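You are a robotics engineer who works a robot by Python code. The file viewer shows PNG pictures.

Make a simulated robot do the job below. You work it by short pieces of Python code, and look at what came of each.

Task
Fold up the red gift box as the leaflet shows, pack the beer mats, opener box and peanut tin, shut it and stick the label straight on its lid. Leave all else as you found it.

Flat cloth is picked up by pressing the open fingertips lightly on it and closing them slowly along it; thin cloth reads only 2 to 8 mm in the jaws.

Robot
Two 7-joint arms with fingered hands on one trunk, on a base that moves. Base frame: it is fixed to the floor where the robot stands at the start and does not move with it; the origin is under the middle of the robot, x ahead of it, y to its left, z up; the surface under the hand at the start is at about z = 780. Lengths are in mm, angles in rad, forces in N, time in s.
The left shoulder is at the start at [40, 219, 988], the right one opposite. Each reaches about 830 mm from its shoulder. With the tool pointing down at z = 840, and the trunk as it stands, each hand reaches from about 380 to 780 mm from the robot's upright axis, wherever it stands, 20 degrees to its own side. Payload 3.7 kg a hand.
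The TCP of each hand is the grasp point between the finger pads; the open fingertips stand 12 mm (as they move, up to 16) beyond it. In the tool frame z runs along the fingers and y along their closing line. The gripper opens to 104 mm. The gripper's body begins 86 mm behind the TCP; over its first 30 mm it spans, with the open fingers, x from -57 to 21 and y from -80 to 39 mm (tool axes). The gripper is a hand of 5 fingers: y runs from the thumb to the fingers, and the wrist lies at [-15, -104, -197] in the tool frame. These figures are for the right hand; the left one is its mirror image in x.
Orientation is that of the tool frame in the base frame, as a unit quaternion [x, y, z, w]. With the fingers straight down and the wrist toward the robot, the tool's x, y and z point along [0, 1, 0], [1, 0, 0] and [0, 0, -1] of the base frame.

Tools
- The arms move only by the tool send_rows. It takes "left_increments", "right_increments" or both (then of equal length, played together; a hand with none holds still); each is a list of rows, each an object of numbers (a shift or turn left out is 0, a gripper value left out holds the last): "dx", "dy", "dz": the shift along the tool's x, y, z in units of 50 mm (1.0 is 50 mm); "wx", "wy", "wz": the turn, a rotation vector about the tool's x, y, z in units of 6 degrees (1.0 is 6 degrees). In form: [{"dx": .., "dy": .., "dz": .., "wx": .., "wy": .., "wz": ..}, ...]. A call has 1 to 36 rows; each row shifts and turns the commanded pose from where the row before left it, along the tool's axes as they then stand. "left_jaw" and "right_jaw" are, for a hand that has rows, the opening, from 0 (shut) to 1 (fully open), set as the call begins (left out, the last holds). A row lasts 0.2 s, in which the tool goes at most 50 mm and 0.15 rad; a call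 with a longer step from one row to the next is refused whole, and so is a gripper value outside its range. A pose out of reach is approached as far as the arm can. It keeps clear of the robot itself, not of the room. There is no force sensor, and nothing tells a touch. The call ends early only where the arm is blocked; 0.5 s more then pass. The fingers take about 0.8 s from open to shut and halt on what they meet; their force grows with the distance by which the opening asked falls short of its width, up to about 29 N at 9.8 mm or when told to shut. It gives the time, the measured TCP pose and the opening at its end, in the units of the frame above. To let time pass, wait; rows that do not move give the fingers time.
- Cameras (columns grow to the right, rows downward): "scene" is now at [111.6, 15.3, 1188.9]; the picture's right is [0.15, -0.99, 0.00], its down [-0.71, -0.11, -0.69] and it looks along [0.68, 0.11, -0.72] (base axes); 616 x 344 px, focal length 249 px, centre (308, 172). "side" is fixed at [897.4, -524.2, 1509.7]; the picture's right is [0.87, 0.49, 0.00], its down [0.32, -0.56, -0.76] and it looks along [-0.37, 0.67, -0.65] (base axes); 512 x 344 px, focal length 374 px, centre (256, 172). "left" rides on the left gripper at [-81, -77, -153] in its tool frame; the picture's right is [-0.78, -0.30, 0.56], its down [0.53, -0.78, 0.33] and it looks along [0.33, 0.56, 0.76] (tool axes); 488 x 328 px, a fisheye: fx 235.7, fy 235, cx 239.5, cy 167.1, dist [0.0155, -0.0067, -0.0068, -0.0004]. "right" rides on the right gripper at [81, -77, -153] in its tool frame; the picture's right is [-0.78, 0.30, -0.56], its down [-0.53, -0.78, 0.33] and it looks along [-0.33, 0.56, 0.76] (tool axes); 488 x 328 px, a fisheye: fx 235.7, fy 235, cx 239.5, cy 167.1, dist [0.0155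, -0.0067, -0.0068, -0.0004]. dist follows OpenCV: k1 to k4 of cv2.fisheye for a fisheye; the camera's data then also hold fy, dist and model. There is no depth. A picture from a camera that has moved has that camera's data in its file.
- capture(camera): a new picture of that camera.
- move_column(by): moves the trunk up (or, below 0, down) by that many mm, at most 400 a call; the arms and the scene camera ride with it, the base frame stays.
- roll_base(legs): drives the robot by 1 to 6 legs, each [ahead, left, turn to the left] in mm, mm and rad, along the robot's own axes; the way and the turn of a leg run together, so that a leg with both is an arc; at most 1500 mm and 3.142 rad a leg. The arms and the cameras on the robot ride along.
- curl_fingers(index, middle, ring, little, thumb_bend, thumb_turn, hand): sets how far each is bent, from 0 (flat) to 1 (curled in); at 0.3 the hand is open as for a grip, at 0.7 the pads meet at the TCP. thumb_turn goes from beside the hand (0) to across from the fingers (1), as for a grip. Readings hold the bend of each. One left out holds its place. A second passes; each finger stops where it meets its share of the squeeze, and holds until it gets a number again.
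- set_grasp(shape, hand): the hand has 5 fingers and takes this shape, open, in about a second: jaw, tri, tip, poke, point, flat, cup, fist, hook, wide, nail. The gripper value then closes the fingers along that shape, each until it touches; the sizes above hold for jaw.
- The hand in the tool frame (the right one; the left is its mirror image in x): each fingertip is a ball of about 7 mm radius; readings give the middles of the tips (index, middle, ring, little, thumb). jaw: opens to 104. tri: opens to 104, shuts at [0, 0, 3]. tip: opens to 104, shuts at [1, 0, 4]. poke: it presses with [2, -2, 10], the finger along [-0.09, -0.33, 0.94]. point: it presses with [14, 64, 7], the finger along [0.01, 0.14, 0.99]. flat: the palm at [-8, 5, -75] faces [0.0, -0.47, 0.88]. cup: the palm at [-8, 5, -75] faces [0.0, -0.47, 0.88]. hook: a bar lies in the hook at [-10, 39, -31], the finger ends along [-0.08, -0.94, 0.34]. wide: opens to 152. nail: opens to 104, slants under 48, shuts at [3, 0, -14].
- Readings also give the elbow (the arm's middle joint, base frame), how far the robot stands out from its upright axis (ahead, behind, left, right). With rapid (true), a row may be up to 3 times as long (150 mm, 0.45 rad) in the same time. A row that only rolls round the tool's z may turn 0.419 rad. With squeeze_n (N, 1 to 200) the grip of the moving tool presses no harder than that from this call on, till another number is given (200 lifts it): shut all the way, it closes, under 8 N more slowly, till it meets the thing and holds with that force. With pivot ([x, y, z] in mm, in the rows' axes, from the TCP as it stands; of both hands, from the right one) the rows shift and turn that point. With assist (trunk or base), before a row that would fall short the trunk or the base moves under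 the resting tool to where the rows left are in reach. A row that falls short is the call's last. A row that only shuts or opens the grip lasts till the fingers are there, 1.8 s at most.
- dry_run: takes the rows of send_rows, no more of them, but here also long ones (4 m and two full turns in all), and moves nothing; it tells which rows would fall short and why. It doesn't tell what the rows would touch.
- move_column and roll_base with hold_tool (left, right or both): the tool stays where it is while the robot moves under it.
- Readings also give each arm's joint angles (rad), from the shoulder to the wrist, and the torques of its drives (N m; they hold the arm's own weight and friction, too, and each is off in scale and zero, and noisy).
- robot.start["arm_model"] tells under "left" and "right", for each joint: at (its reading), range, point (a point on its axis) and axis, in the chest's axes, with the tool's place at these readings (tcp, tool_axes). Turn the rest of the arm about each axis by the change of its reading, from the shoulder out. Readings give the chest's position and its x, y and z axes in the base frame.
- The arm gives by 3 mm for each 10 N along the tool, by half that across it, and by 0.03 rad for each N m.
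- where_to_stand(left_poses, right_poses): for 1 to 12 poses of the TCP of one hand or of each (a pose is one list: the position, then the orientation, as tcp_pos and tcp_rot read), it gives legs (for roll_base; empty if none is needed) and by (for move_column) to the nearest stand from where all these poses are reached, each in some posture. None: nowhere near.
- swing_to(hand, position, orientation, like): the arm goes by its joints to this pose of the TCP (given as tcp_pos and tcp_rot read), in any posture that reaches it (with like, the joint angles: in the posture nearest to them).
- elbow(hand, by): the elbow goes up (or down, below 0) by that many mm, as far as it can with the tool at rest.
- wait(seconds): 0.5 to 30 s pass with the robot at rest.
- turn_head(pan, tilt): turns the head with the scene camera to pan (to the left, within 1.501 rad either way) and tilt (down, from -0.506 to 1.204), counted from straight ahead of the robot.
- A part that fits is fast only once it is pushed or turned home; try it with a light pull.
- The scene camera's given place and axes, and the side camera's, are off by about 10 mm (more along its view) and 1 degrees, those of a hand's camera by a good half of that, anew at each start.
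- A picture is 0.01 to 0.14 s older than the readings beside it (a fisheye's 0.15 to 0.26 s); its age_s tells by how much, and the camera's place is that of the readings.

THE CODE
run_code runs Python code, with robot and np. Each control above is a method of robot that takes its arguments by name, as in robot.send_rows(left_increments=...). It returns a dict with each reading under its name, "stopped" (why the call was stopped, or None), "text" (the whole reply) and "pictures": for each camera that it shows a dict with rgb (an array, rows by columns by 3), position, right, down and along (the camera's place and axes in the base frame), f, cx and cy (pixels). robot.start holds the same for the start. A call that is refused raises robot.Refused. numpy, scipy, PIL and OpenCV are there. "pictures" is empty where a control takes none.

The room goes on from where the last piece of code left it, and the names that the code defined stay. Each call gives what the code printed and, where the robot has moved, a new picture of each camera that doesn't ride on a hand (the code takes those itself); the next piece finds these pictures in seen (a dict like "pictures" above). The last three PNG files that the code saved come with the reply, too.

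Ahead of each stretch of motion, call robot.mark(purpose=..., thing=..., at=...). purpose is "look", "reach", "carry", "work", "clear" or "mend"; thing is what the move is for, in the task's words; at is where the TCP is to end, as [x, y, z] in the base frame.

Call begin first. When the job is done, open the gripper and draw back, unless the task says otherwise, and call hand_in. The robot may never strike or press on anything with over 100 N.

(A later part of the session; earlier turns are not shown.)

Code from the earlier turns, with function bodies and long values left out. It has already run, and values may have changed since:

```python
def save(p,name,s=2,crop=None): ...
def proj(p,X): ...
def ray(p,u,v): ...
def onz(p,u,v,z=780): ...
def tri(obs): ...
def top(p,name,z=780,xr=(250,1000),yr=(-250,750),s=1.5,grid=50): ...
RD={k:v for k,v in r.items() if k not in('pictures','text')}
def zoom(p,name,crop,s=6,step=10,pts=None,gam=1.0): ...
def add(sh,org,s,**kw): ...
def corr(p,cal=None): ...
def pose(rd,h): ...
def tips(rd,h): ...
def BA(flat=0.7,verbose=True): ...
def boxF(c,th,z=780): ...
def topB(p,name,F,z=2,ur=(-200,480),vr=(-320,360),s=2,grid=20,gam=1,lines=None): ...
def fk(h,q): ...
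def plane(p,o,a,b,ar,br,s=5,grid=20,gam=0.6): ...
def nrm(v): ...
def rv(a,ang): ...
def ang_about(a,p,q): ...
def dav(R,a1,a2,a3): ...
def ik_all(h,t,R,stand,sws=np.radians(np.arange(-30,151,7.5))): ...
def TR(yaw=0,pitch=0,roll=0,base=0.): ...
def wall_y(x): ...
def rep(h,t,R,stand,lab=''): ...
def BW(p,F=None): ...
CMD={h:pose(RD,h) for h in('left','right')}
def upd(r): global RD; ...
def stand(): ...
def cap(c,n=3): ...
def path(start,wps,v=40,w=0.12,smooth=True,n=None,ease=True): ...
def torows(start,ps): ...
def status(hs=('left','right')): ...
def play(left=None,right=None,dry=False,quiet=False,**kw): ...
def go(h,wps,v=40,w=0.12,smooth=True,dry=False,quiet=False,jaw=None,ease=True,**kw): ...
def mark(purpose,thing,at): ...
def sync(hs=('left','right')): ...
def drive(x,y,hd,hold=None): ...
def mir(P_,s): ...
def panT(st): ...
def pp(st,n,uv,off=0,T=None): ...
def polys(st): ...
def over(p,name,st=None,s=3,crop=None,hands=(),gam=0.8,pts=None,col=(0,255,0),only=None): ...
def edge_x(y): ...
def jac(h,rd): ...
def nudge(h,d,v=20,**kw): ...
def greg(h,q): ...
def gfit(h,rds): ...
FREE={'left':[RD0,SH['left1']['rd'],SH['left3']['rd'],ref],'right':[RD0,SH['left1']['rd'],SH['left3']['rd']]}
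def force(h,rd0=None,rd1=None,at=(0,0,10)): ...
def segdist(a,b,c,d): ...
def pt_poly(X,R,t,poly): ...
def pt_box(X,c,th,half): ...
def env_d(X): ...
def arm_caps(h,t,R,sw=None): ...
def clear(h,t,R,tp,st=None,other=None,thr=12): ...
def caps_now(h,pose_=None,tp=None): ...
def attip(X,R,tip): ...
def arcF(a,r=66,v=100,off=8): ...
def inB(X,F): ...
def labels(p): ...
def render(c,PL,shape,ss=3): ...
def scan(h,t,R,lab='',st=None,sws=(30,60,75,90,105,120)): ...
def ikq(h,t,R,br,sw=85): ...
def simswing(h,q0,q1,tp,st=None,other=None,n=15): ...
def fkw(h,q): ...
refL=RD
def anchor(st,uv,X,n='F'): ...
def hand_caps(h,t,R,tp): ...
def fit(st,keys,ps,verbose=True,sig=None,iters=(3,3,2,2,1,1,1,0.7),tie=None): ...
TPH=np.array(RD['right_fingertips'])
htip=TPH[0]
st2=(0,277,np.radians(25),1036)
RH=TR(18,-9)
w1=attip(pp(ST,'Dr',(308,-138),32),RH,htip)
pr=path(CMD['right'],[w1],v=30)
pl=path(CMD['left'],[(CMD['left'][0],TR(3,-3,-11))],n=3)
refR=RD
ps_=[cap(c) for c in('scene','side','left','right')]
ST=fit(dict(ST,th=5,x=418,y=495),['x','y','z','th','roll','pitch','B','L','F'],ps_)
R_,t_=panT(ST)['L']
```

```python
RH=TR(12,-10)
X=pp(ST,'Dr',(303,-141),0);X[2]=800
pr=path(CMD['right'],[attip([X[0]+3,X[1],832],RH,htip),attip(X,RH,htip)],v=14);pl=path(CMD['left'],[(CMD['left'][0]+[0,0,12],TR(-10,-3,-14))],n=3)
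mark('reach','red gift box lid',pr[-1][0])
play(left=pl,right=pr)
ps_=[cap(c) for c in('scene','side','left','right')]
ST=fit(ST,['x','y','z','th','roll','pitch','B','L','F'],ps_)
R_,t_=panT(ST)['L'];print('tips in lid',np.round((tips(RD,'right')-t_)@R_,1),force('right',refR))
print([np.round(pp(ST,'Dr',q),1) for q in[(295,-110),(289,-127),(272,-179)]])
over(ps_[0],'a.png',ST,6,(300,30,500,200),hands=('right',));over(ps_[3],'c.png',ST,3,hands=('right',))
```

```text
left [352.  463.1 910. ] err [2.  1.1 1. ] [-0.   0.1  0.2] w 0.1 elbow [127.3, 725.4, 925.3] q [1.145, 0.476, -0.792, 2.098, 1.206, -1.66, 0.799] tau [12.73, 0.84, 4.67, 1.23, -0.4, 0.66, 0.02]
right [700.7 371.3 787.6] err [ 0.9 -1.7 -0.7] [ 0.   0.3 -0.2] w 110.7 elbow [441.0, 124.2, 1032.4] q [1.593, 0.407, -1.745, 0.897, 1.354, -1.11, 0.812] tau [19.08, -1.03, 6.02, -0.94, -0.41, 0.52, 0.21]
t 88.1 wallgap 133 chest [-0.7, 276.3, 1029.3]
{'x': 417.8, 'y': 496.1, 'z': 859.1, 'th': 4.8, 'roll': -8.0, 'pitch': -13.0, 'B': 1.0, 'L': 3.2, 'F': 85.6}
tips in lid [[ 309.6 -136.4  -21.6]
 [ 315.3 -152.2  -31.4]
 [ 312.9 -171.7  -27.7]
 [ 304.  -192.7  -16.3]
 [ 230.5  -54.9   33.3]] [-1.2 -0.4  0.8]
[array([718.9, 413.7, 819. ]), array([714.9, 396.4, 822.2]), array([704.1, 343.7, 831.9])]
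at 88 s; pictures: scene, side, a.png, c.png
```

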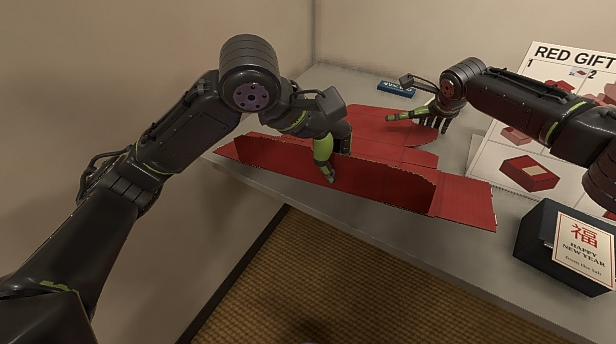

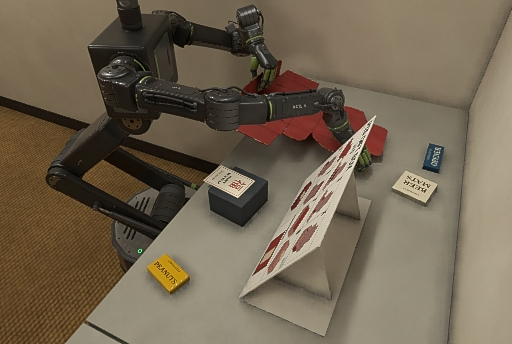

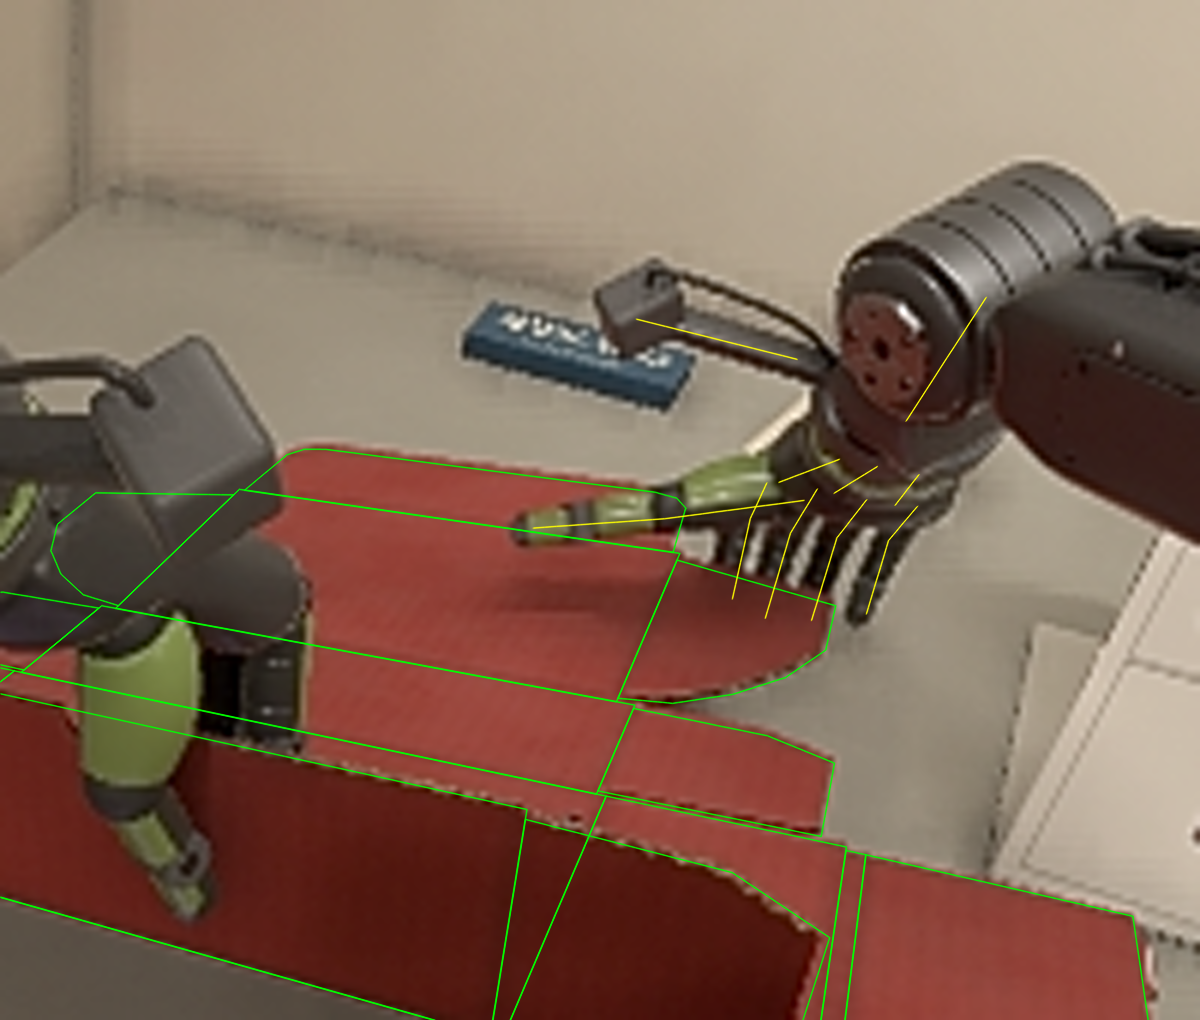

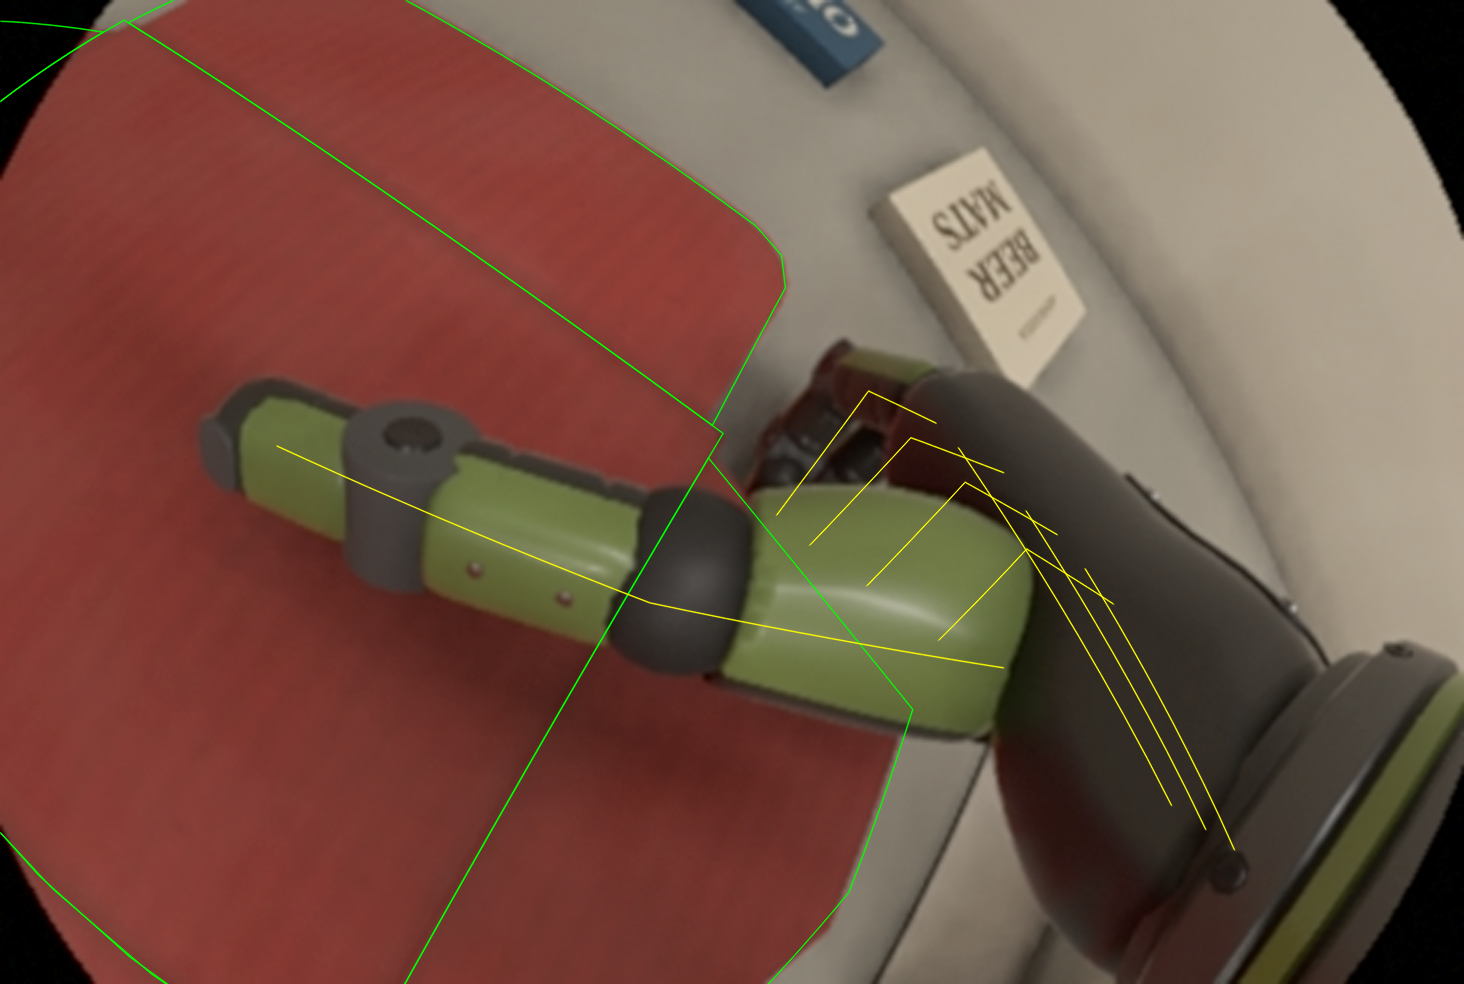

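```python
RH=TR(8,-11)
w=attip(pp(ST,'Dr',(267,-131),-17),RH,htip);mark('work','red gift box lid',w[0])
go('right',[w],v=12,quiet=True)
pl=path(CMD['left'],[((352,462,812),TR(-9,0,-2))],v=14)
pr=path(CMD['right'],[(CMD['right'][0]+[4,0,14],RH)],n=len(pl))
play(left=pl,right=pr)
ps_=[cap(c) for c in('scene','side','left','right')]
ST=fit(dict(ST,x=428,z=793,pitch=9,roll=0,B=-2,L=-2,F=90),['x','y','z','th','roll','pitch','B','L','F'],ps_)
R_,t_=panT(ST)['L'];print('tips in lid',np.round((tips(RD,'right')-t_)@R_,1),force('right',refR))
over(ps_[0],'a.png',ST,4,(160,0,560,260),hands=('right',));over(ps_[3],'c.png',ST,3,hands=('right',))
```

```text
left [352.9 462.6 812.3] err [0.9 0.6 0.3] [-0.3  0.2  0.2] w 0.1 elbow [99.7, 720.0, 884.4] q [0.969, 0.504, -1.028, 2.201, 0.78, -1.564, 0.787] tau [11.77, 0.23, 5.08, 2.12, -1.01, 0.75, 0.04]
right [663.  375.7 813.4] err [1.2 0.2 1. ] [ 0.2  0.2 -0.4] w 111.3 elbow [442.3, 102.2, 1055.6] q [1.639, 0.466, -1.744, 1.115, 1.302, -1.215, 1.03] tau [18.62, -2.31, 6.98, 0.4, 0.03, 0.23, 0.04]
t 91.5 wallgap 137 chest [-1.6, 276.3, 1037.3]
{'x': 423.9, 'y': 500.7, 'z': 785.1, 'th': 4.4, 'roll': -0.7, 'pitch': 4.9, 'B': 3.0, 'L': 7.7, 'F': 93.8}
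tips in lid [[ 266.1 -133.2  -11.9]
 [ 266.9 -150.7  -19.1]
 [ 266.4 -169.4  -12.3]
 [ 263.4 -188.5    4.4]
 [ 217.9  -42.2   62.6]] [ 2.1 -0.6 -0.2]
at 92 s; pictures: scene, side, a.png, c.png
```

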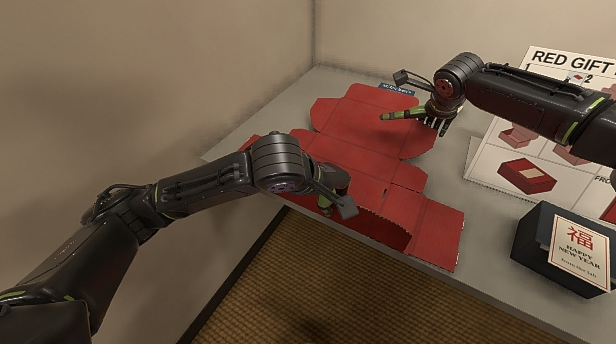

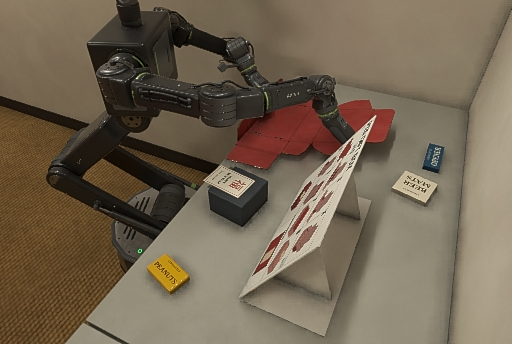

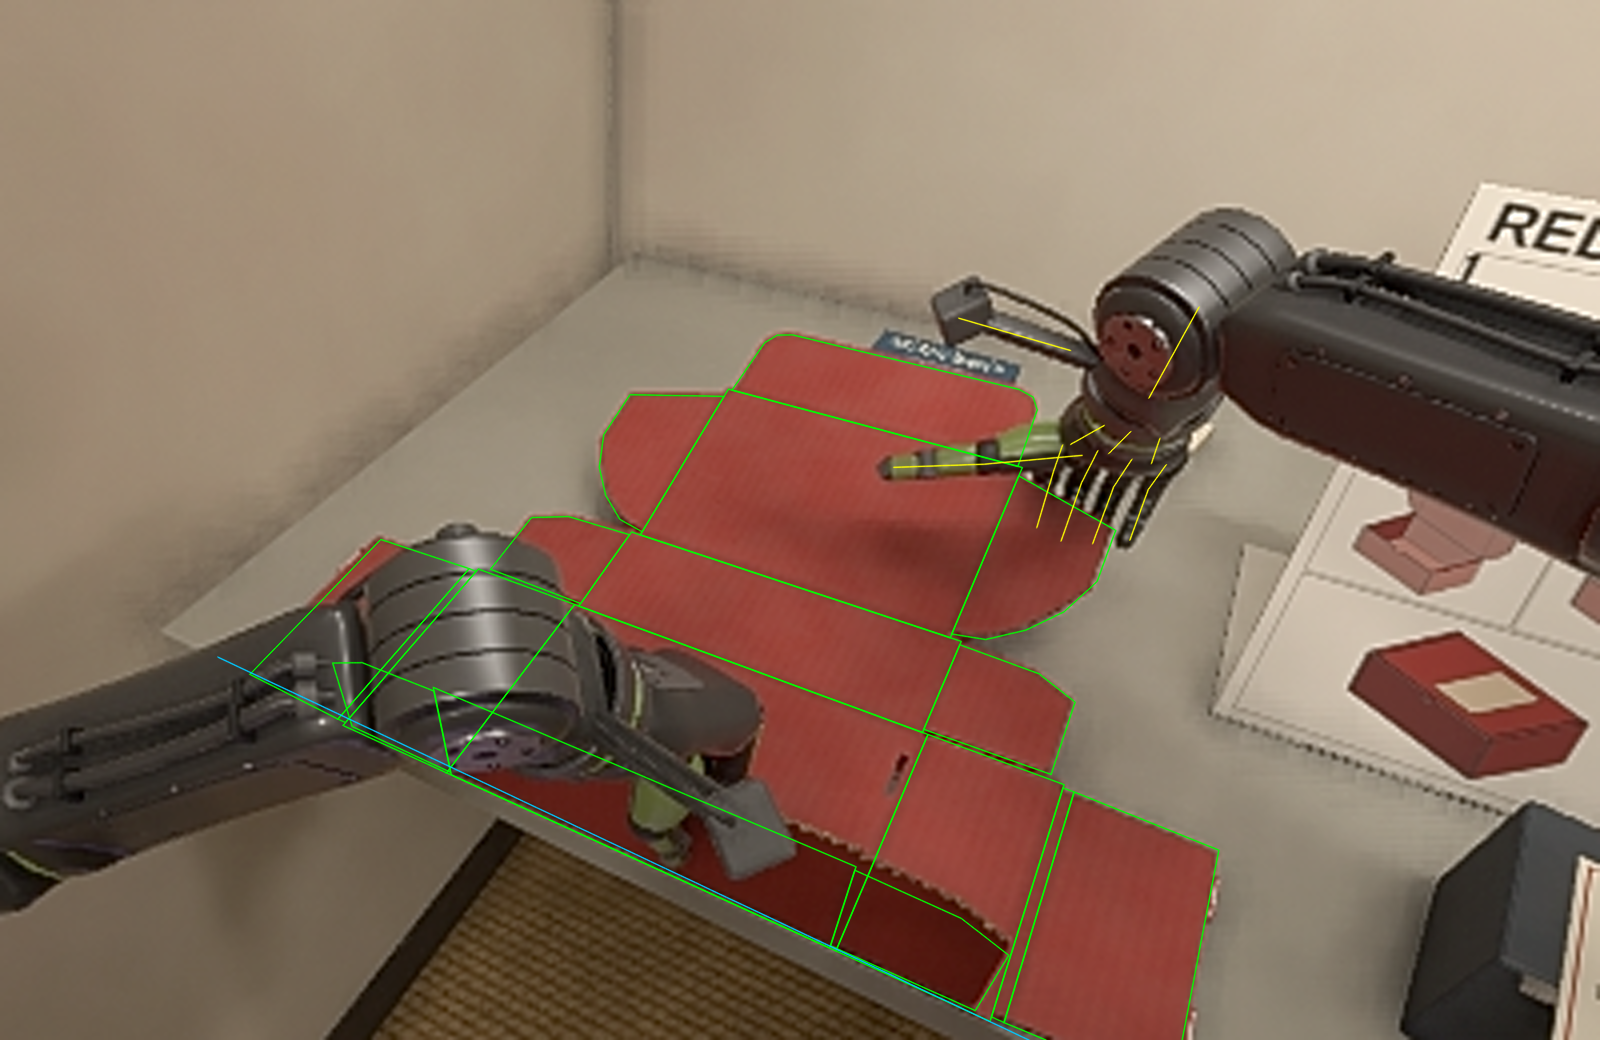

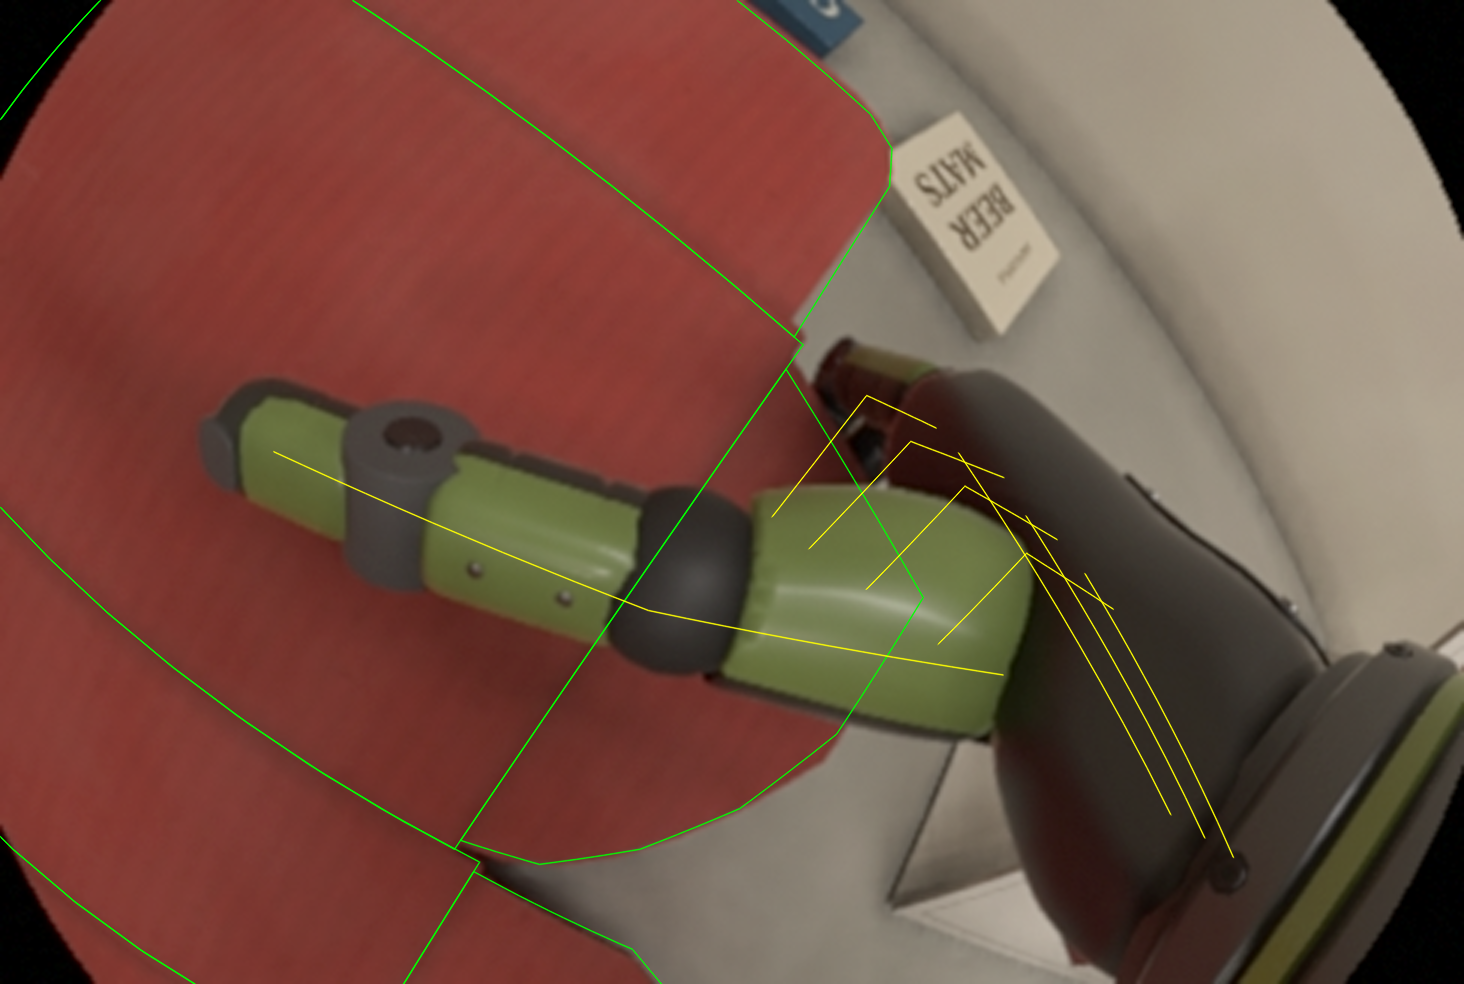

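```python
RLh=TR(3,3,0);mark('work','red gift box back wall',[359,462,779])
play(left=[(CMD['left'][0]+[1,0,1],TR(-6,1,0)),(CMD['left'][0]+[3,0,1],TR(-2,2,0))],left_jaw=1.0,squeeze_n=200,quiet=True)
go('left',[((358,462,802),RLh),((359,462,779),RLh)],v=8);print(force('left',refL,at=(0,58,10)))
ps_=[cap(c) for c in('scene','side','left','right')]
ST=fit(dict(ST,z=781.5,pitch=0,roll=0,B=12,L=4,F=84),['x','y','th','B','L','F'],ps_)
R_,t_=panT(ST)['L'];print('tips in lid',np.round((tips(RD,'right')-t_)@R_,1),force('right',refR))
over(ps_[0],'a.png',ST,4,(160,0,560,260),hands=('right',));over(ps_[2],'c.png',ST,3)
def stB(B): return dict(ST,B=B,L=0.58*min(B,42))
wpsH=[attip(pp(stB(B),'L',(u_,-131),-10),TR(yw,pt_),htip) for B,u_,yw,pt_ in[(22,265,11,-10),(35,263,16,-7),(50,261,22,-4),(65,259,28,0),(78,258,34,3),(90,257,40,5)]]
for w,B in zip(wpsH,(22,35,50,65,78,90)): print(B,np.round(w[0]),clear('right',*w,TPH,stB(B),caps_now('left'),thr=15))
play(right=path(CMD['right'],wpsH,v=22),dry=True);
```

```text
left [359.5 462.6 787.1] err [0.5 0.6 8.1] [-0.1 -2.1 -0.2] w 98.7 elbow [99.0, 703.6, 862.4] q [0.899, 0.464, -1.126, 2.229, 0.476, -1.621, 0.986] tau [5.51, 2.4, 0.18, -1.01, 0.52, -0.43, -0.02]
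t 94.1 wallgap 153 chest [-3.2, 276.3, 1038.7]
[-6.2  0.7 15. ]
{'x': 414.4, 'y': 505.2, 'th': 3.8, 'B': 9.0, 'L': 7.9, 'F': 84.3}
tips in lid [[ 277.4 -134.    -7.3]
 [ 278.1 -150.5  -15.6]
 [ 278.2 -169.2   -8.7]
 [ 275.9 -188.3    8.2]
 [ 228.5  -42.5   66.4]] [-0.9 -0.1 -0.6]
22 [635. 376. 854.] f3/Dr:-2 f0/Dr:-0 p0/Dr:3 f2/Dr:4 p0/L:4 f1/Dr:7 p0/T:7
35 [602. 372. 897.] f3/Dr:-0 f0/Dr:2 p0/L:4 p0/Dr:4 p0/T:7 f2/Dr:8 f1/Dr:12
50 [559. 366. 926.] f0/Dr:2 p0/L:6 f3/Dr:7 p0/Dr:7 p0/T:8 palm/T:10 palm/L:11
65 [518. 361. 939.] f0/Dr:2 p0/L:10 palm/T:10 p0/Dr:11 p0/T:11 palm/L:12 f1/Dr:13
78 [481. 356. 942.] f0/Dr:2 f1/Dr:12 f0/L:15
90 [447. 352. 937.] f0/Dr:2 f1/Dr:11 f0/L:15
every row is in reach
right fingertips at the last pose, as now bent (base frame): [[466.0, 377.0, 956.0], [481.0, 367.0, 950.0], [488.0, 349.0, 955.0], [490.0, 328.0, 968.0], [348.0, 402.0, 993.0]]
at 94 s; pictures: scene, side, a.png, c.png
```

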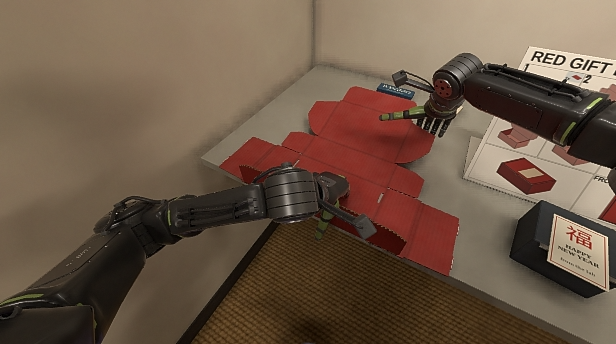

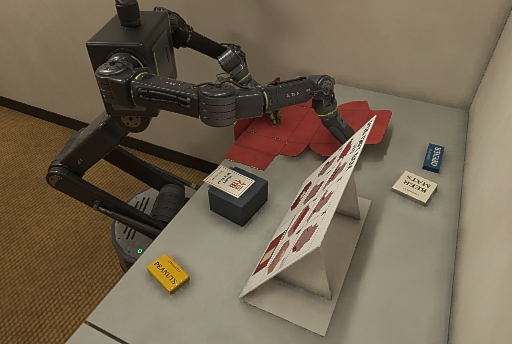

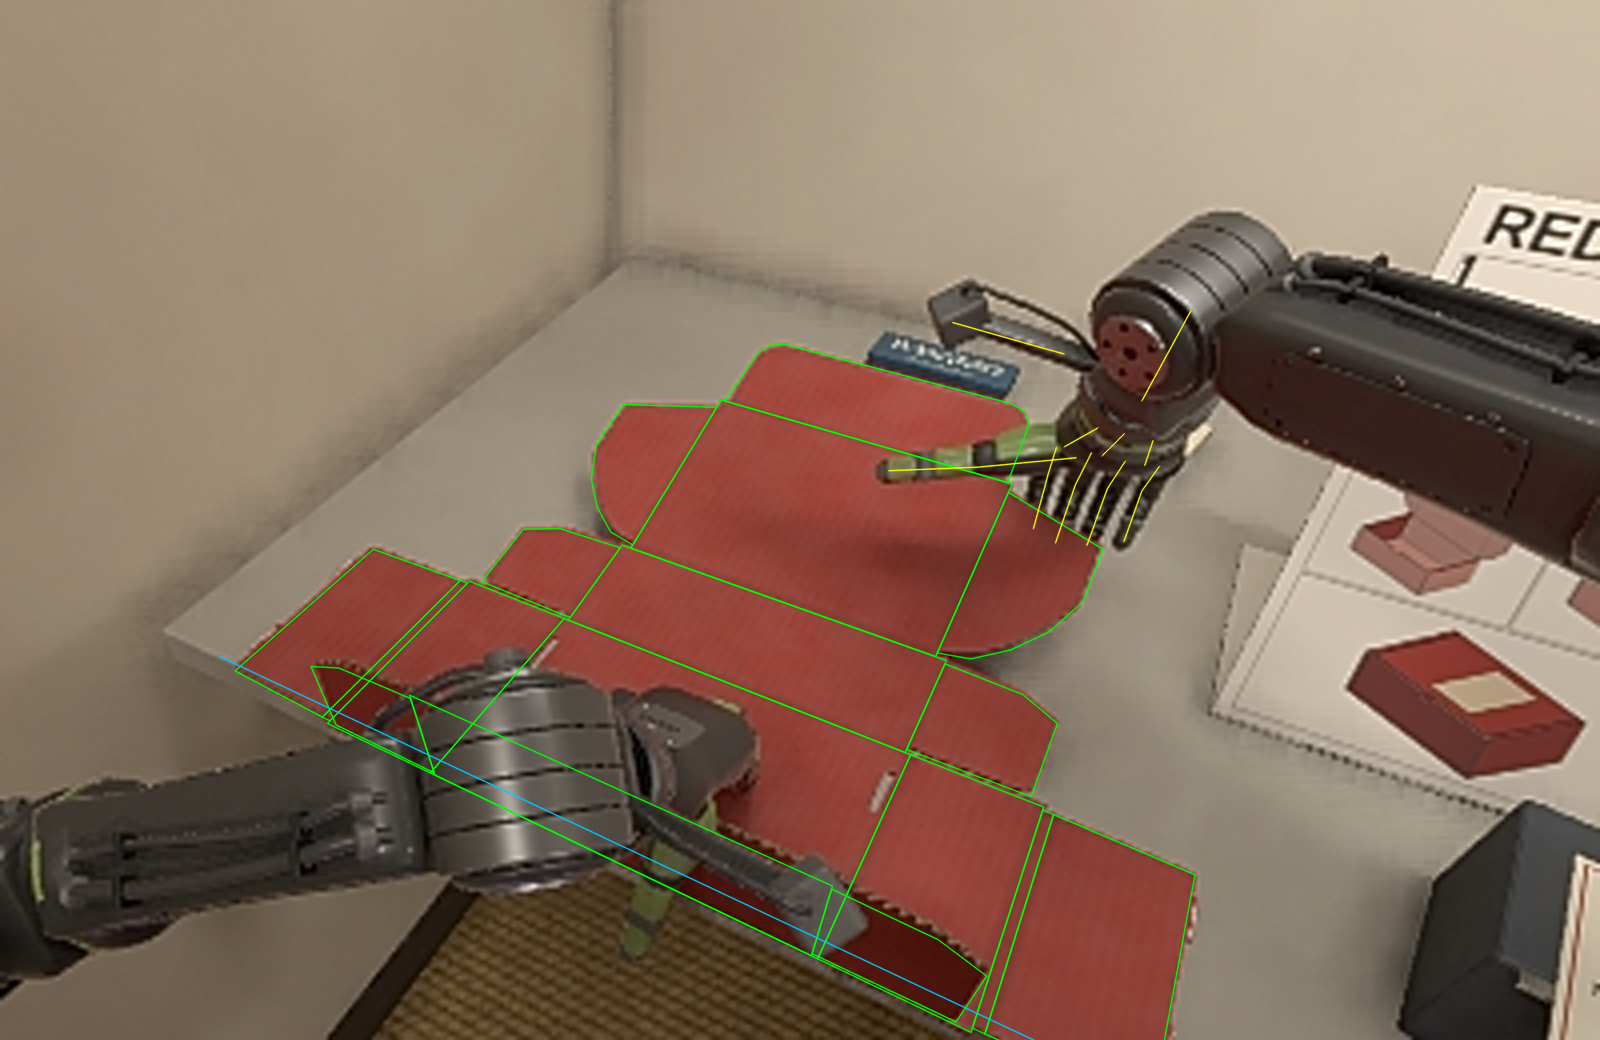

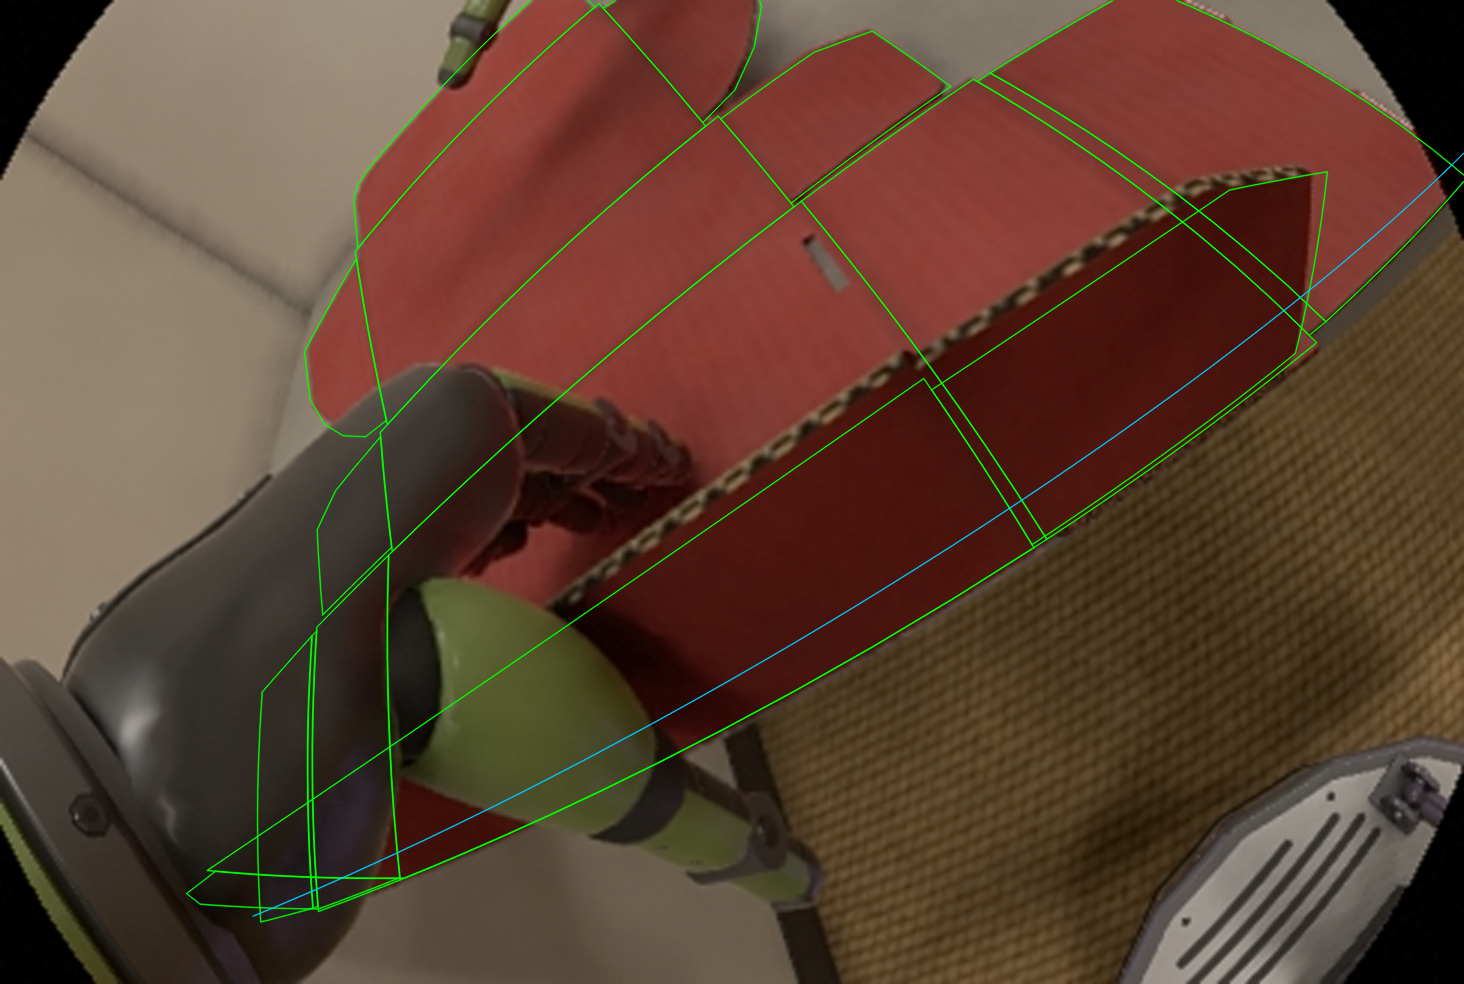

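```python
w0=attip(pp(ST,'L',(265,-132),-9),TR(8,-12),htip)
mark('work','red gift box back wall',wpsH[-1][0])
go('right',[w0]+wpsH[:3],v=18)
ps_=[cap(c) for c in('scene','side','left','right')]
ST=fit(stB(50),['x','y','th','B','L'],ps_)
R_,t_=panT(ST)['L'];print('tips in lid',np.round((tips(RD,'right')-t_)@R_,1),force('right',refR,at=htip))
over(ps_[0],'a.png',ST,4,(160,0,560,260),hands=('right',));over(ps_[1],'b.png',ST,6,(190,20,430,200))
```

```text
right [557.6 364.3 927.5] err [-1.4 -1.4  1.4] [ 0.1  0.1 -0.3] w 112.3 elbow [426.2, 28.3, 1115.2] q [1.888, 0.688, -1.7, 1.717, 1.311, -1.342, 1.127] tau [15.39, -1.98, 7.74, -1.14, -0.25, 0.1, 0.09]
t 96.8 wallgap 149 chest [-5.1, 275.3, 1037.6]
{'x': 413.6, 'y': 505.5, 'th': 3.7, 'B': 54.0, 'L': 13.8}
tips in lid [[ 260.3 -131.1   -4.7]
 [ 257.  -148.1  -13. ]
 [ 263.4 -167.   -12.3]
 [ 275.1 -187.7   -3.1]
 [ 270.4  -62.2  102.3]] [1.5 0.8 0. ]
at 97 s; pictures: scene, side, a.png, b.png
```

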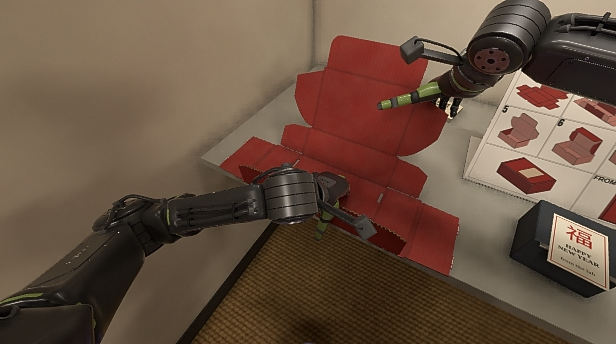

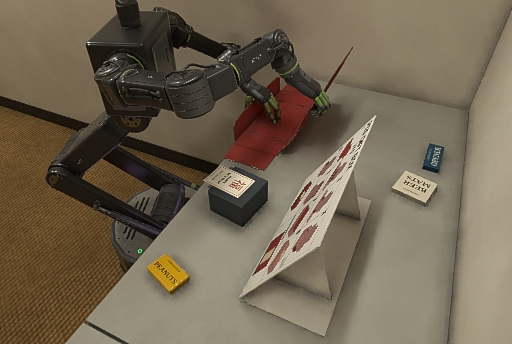

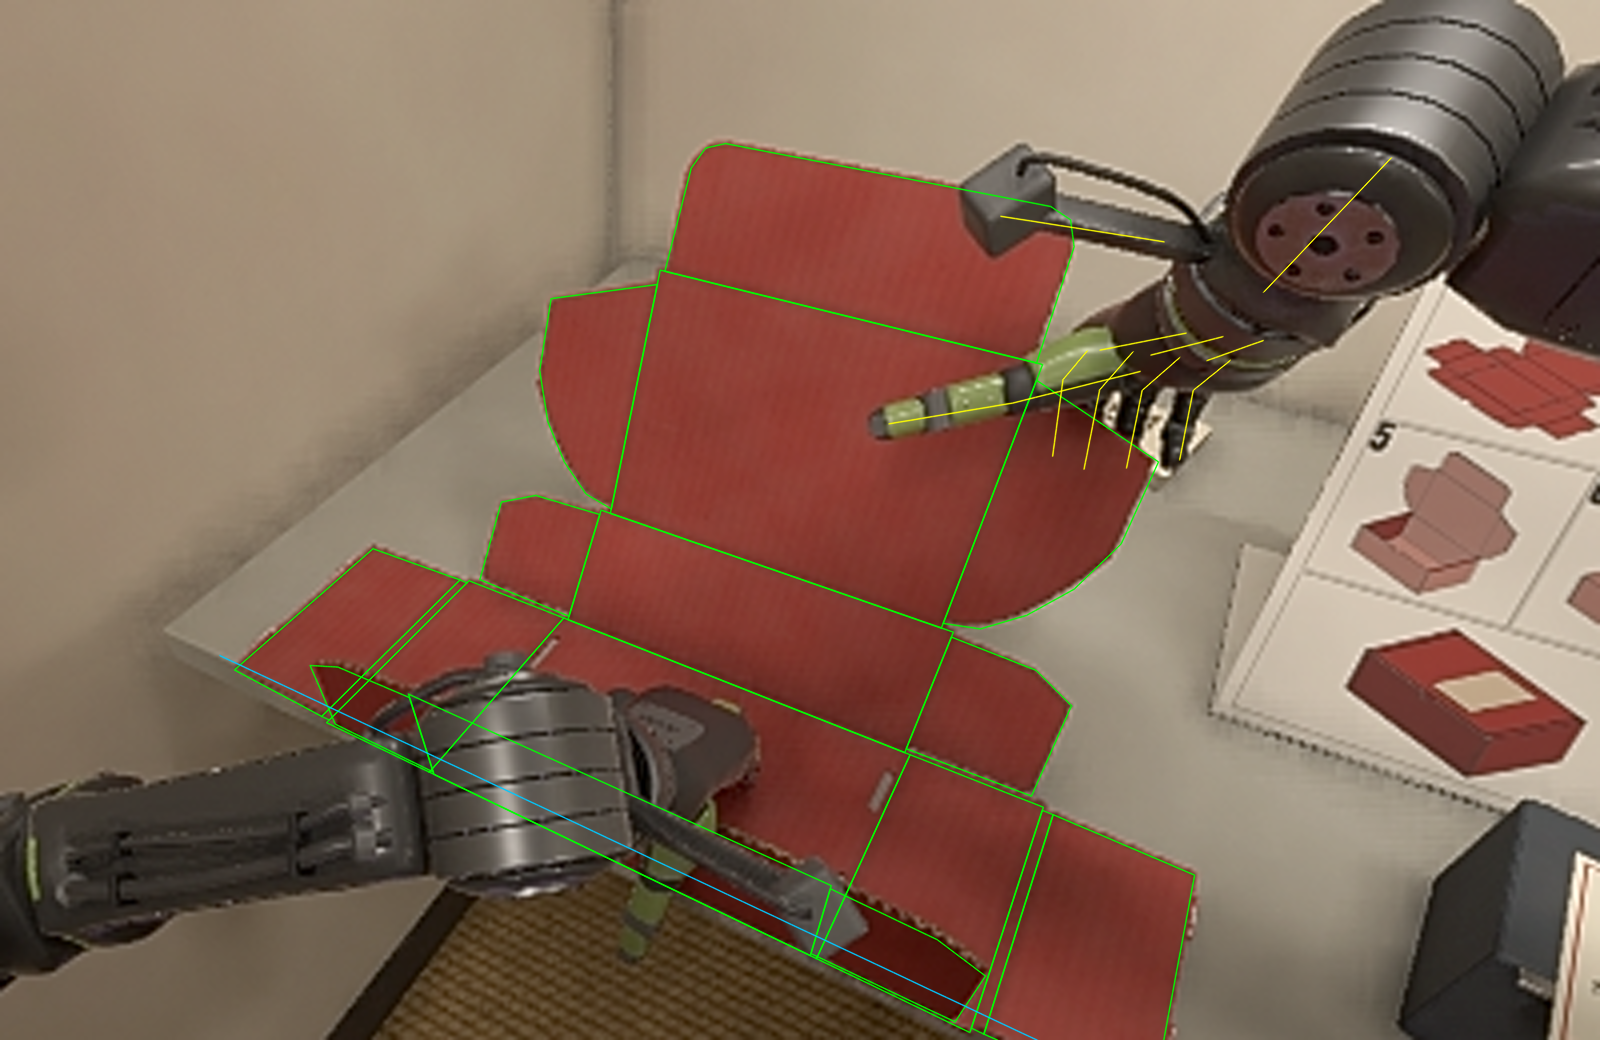

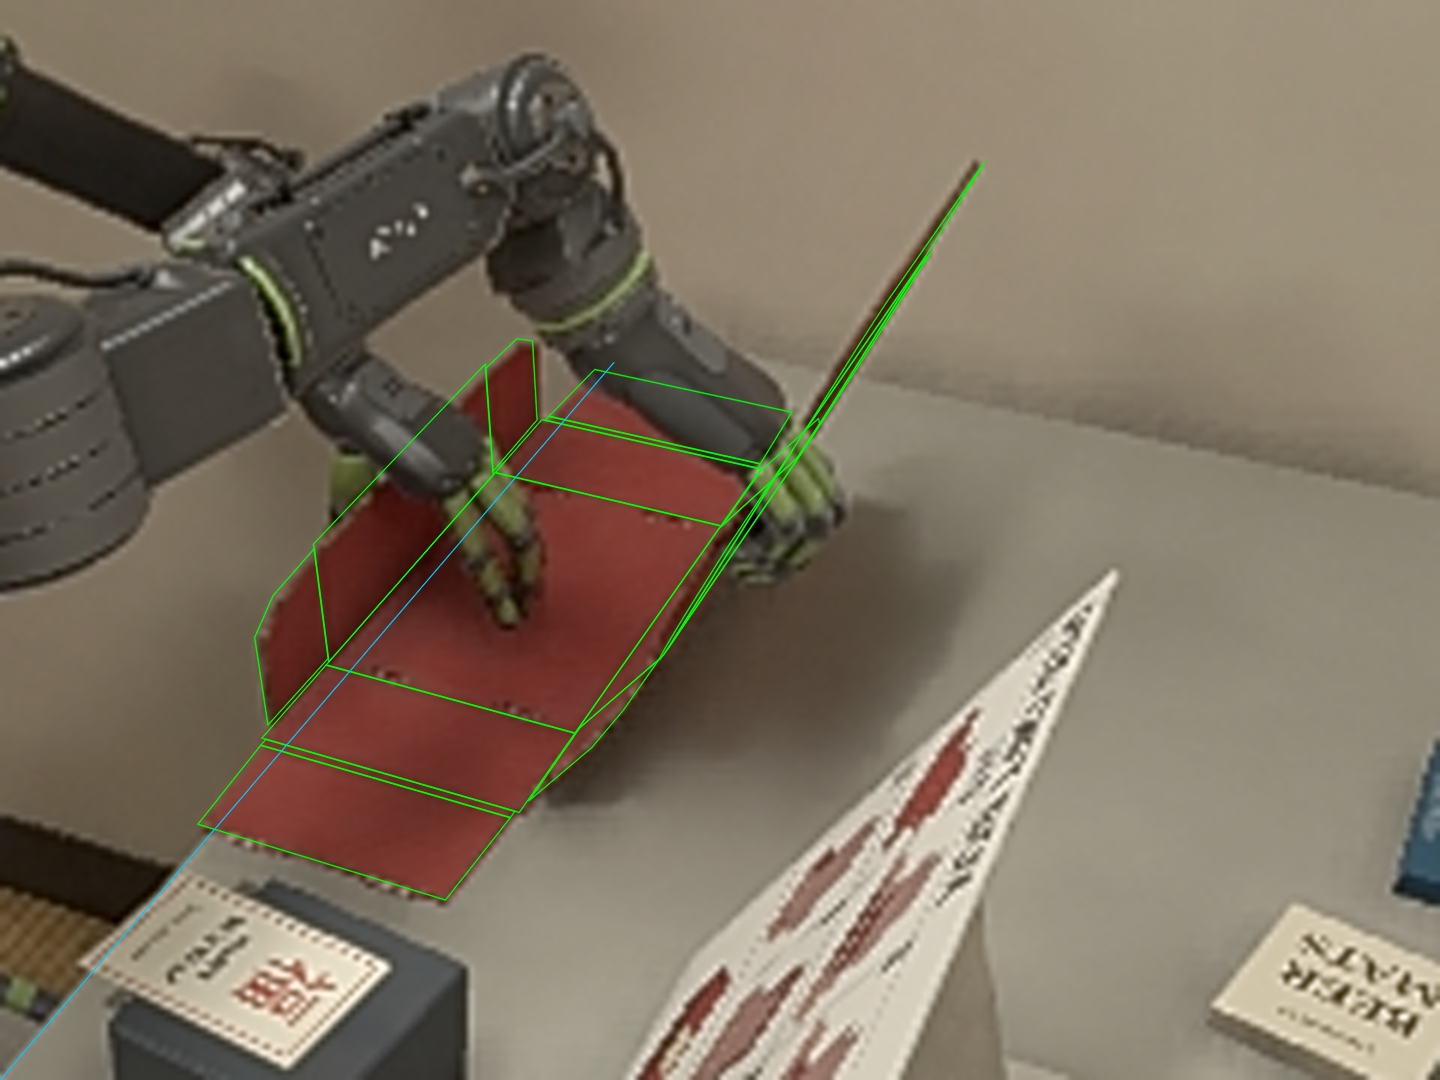

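```python
def stB(B,L=None): return dict(ST,B=B,L=(14+(B-54)*0.11) if L is None else L)
K=[(68,259,28,0),(82,258,34,3),(95,258,40,5),(108,258,44,7)]
wpsH=[attip(pp(stB(B),'L',(u_,-131),-6),TR(yw,pt_),htip) for B,u_,yw,pt_ in K]
print(clear('right',*wpsH[-1],TPH,stB(108),caps_now('left'),thr=15),'|',clear('left',*pose(RD,'left'),RD['left_fingertips'],stB(108),thr=40))
mark('work','red gift box back wall',wpsH[-1][0])
go('right',wpsH,v=20)
ps_=[cap(c) for c in('scene','side','left')]
S1=fit(stB(108),['x','y','th','B','L'],ps_);print(force('right',refR,at=htip))
over(ps_[1],'a.png',S1,6,(190,20,430,200))
back=[attip(pp(stB(B,L),'L',(262,-133),-8),TR(yw,pt_),htip) for B,L,yw,pt_ in[(92,13,42,5),(76,6,40,3),(60,3,40,0)]]
go('right',back,v=28)
ps_=[cap(c) for c in('scene','side','left','right')]
ST=fit(stB(70,3),['x','y','th','B','L'],ps_)
R_,t_=panT(ST)['L'];print('tips in lid',np.round((tips(RD,'right')-t_)@R_,1),force('right',refR,at=htip))
over(ps_[0],'b.png',ST,4,(160,0,560,260),hands=('right',));over(ps_[1],'c.png',ST,6,(190,20,430,200))
```

```text
f0/Dr:-2 f1/Dr:5 f0/L:13 f2/Dr:13 ft/o.cam:14 | pt/F:-7 f1/bot:-0 f0/bot:-0 f1/table:2 f0/table:2 f2/bot:3 f2/table:5
right [399.4 348.  920.1] err [ 0.6 -0.2  0.7] [ 0.4 -0.2  0.1] w 111.2 elbow [409.6, -30.9, 1111.2] q [1.915, 0.887, -1.658, 2.417, 1.107, -1.272, 1.318] tau [9.87, -2.59, 6.15, -1.55, -0.59, 0.33, 0.11]
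t 99.9 wallgap 152 chest [-4.7, 274.5, 1038.1]
{'x': 413.6, 'y': 504.6, 'th': 3.6, 'B': 115.4, 'L': 9.3}
[ 0.2 -1.5  1.7]
right [574.6 355.6 924.7] err [ 1.3 -1.6  1.1] [-0.  -0.1  0.2] w 111.2 elbow [422.7, -6.0, 1098.9] q [1.843, 0.798, -1.669, 1.716, 1.356, -1.136, 0.731] tau [15.38, -1.47, 7.63, -0.99, -0.52, 0.65, 0.21]
t 102.0 wallgap 150 chest [-3.9, 275.7, 1036.4]
{'x': 413.8, 'y': 506.1, 'th': 3.7, 'B': 70.5, 'L': 2.6}
tips in lid [[ 257.2 -134.1  -41.7]
 [ 254.9 -146.8  -56.6]
 [ 262.7 -164.4  -61.9]
 [ 276.3 -185.9  -59.7]
 [ 266.2  -99.8   79.4]] [-1.1 -0.6  0.7]
at 102 s; pictures: scene, side, a.png, b.png, c.png
```

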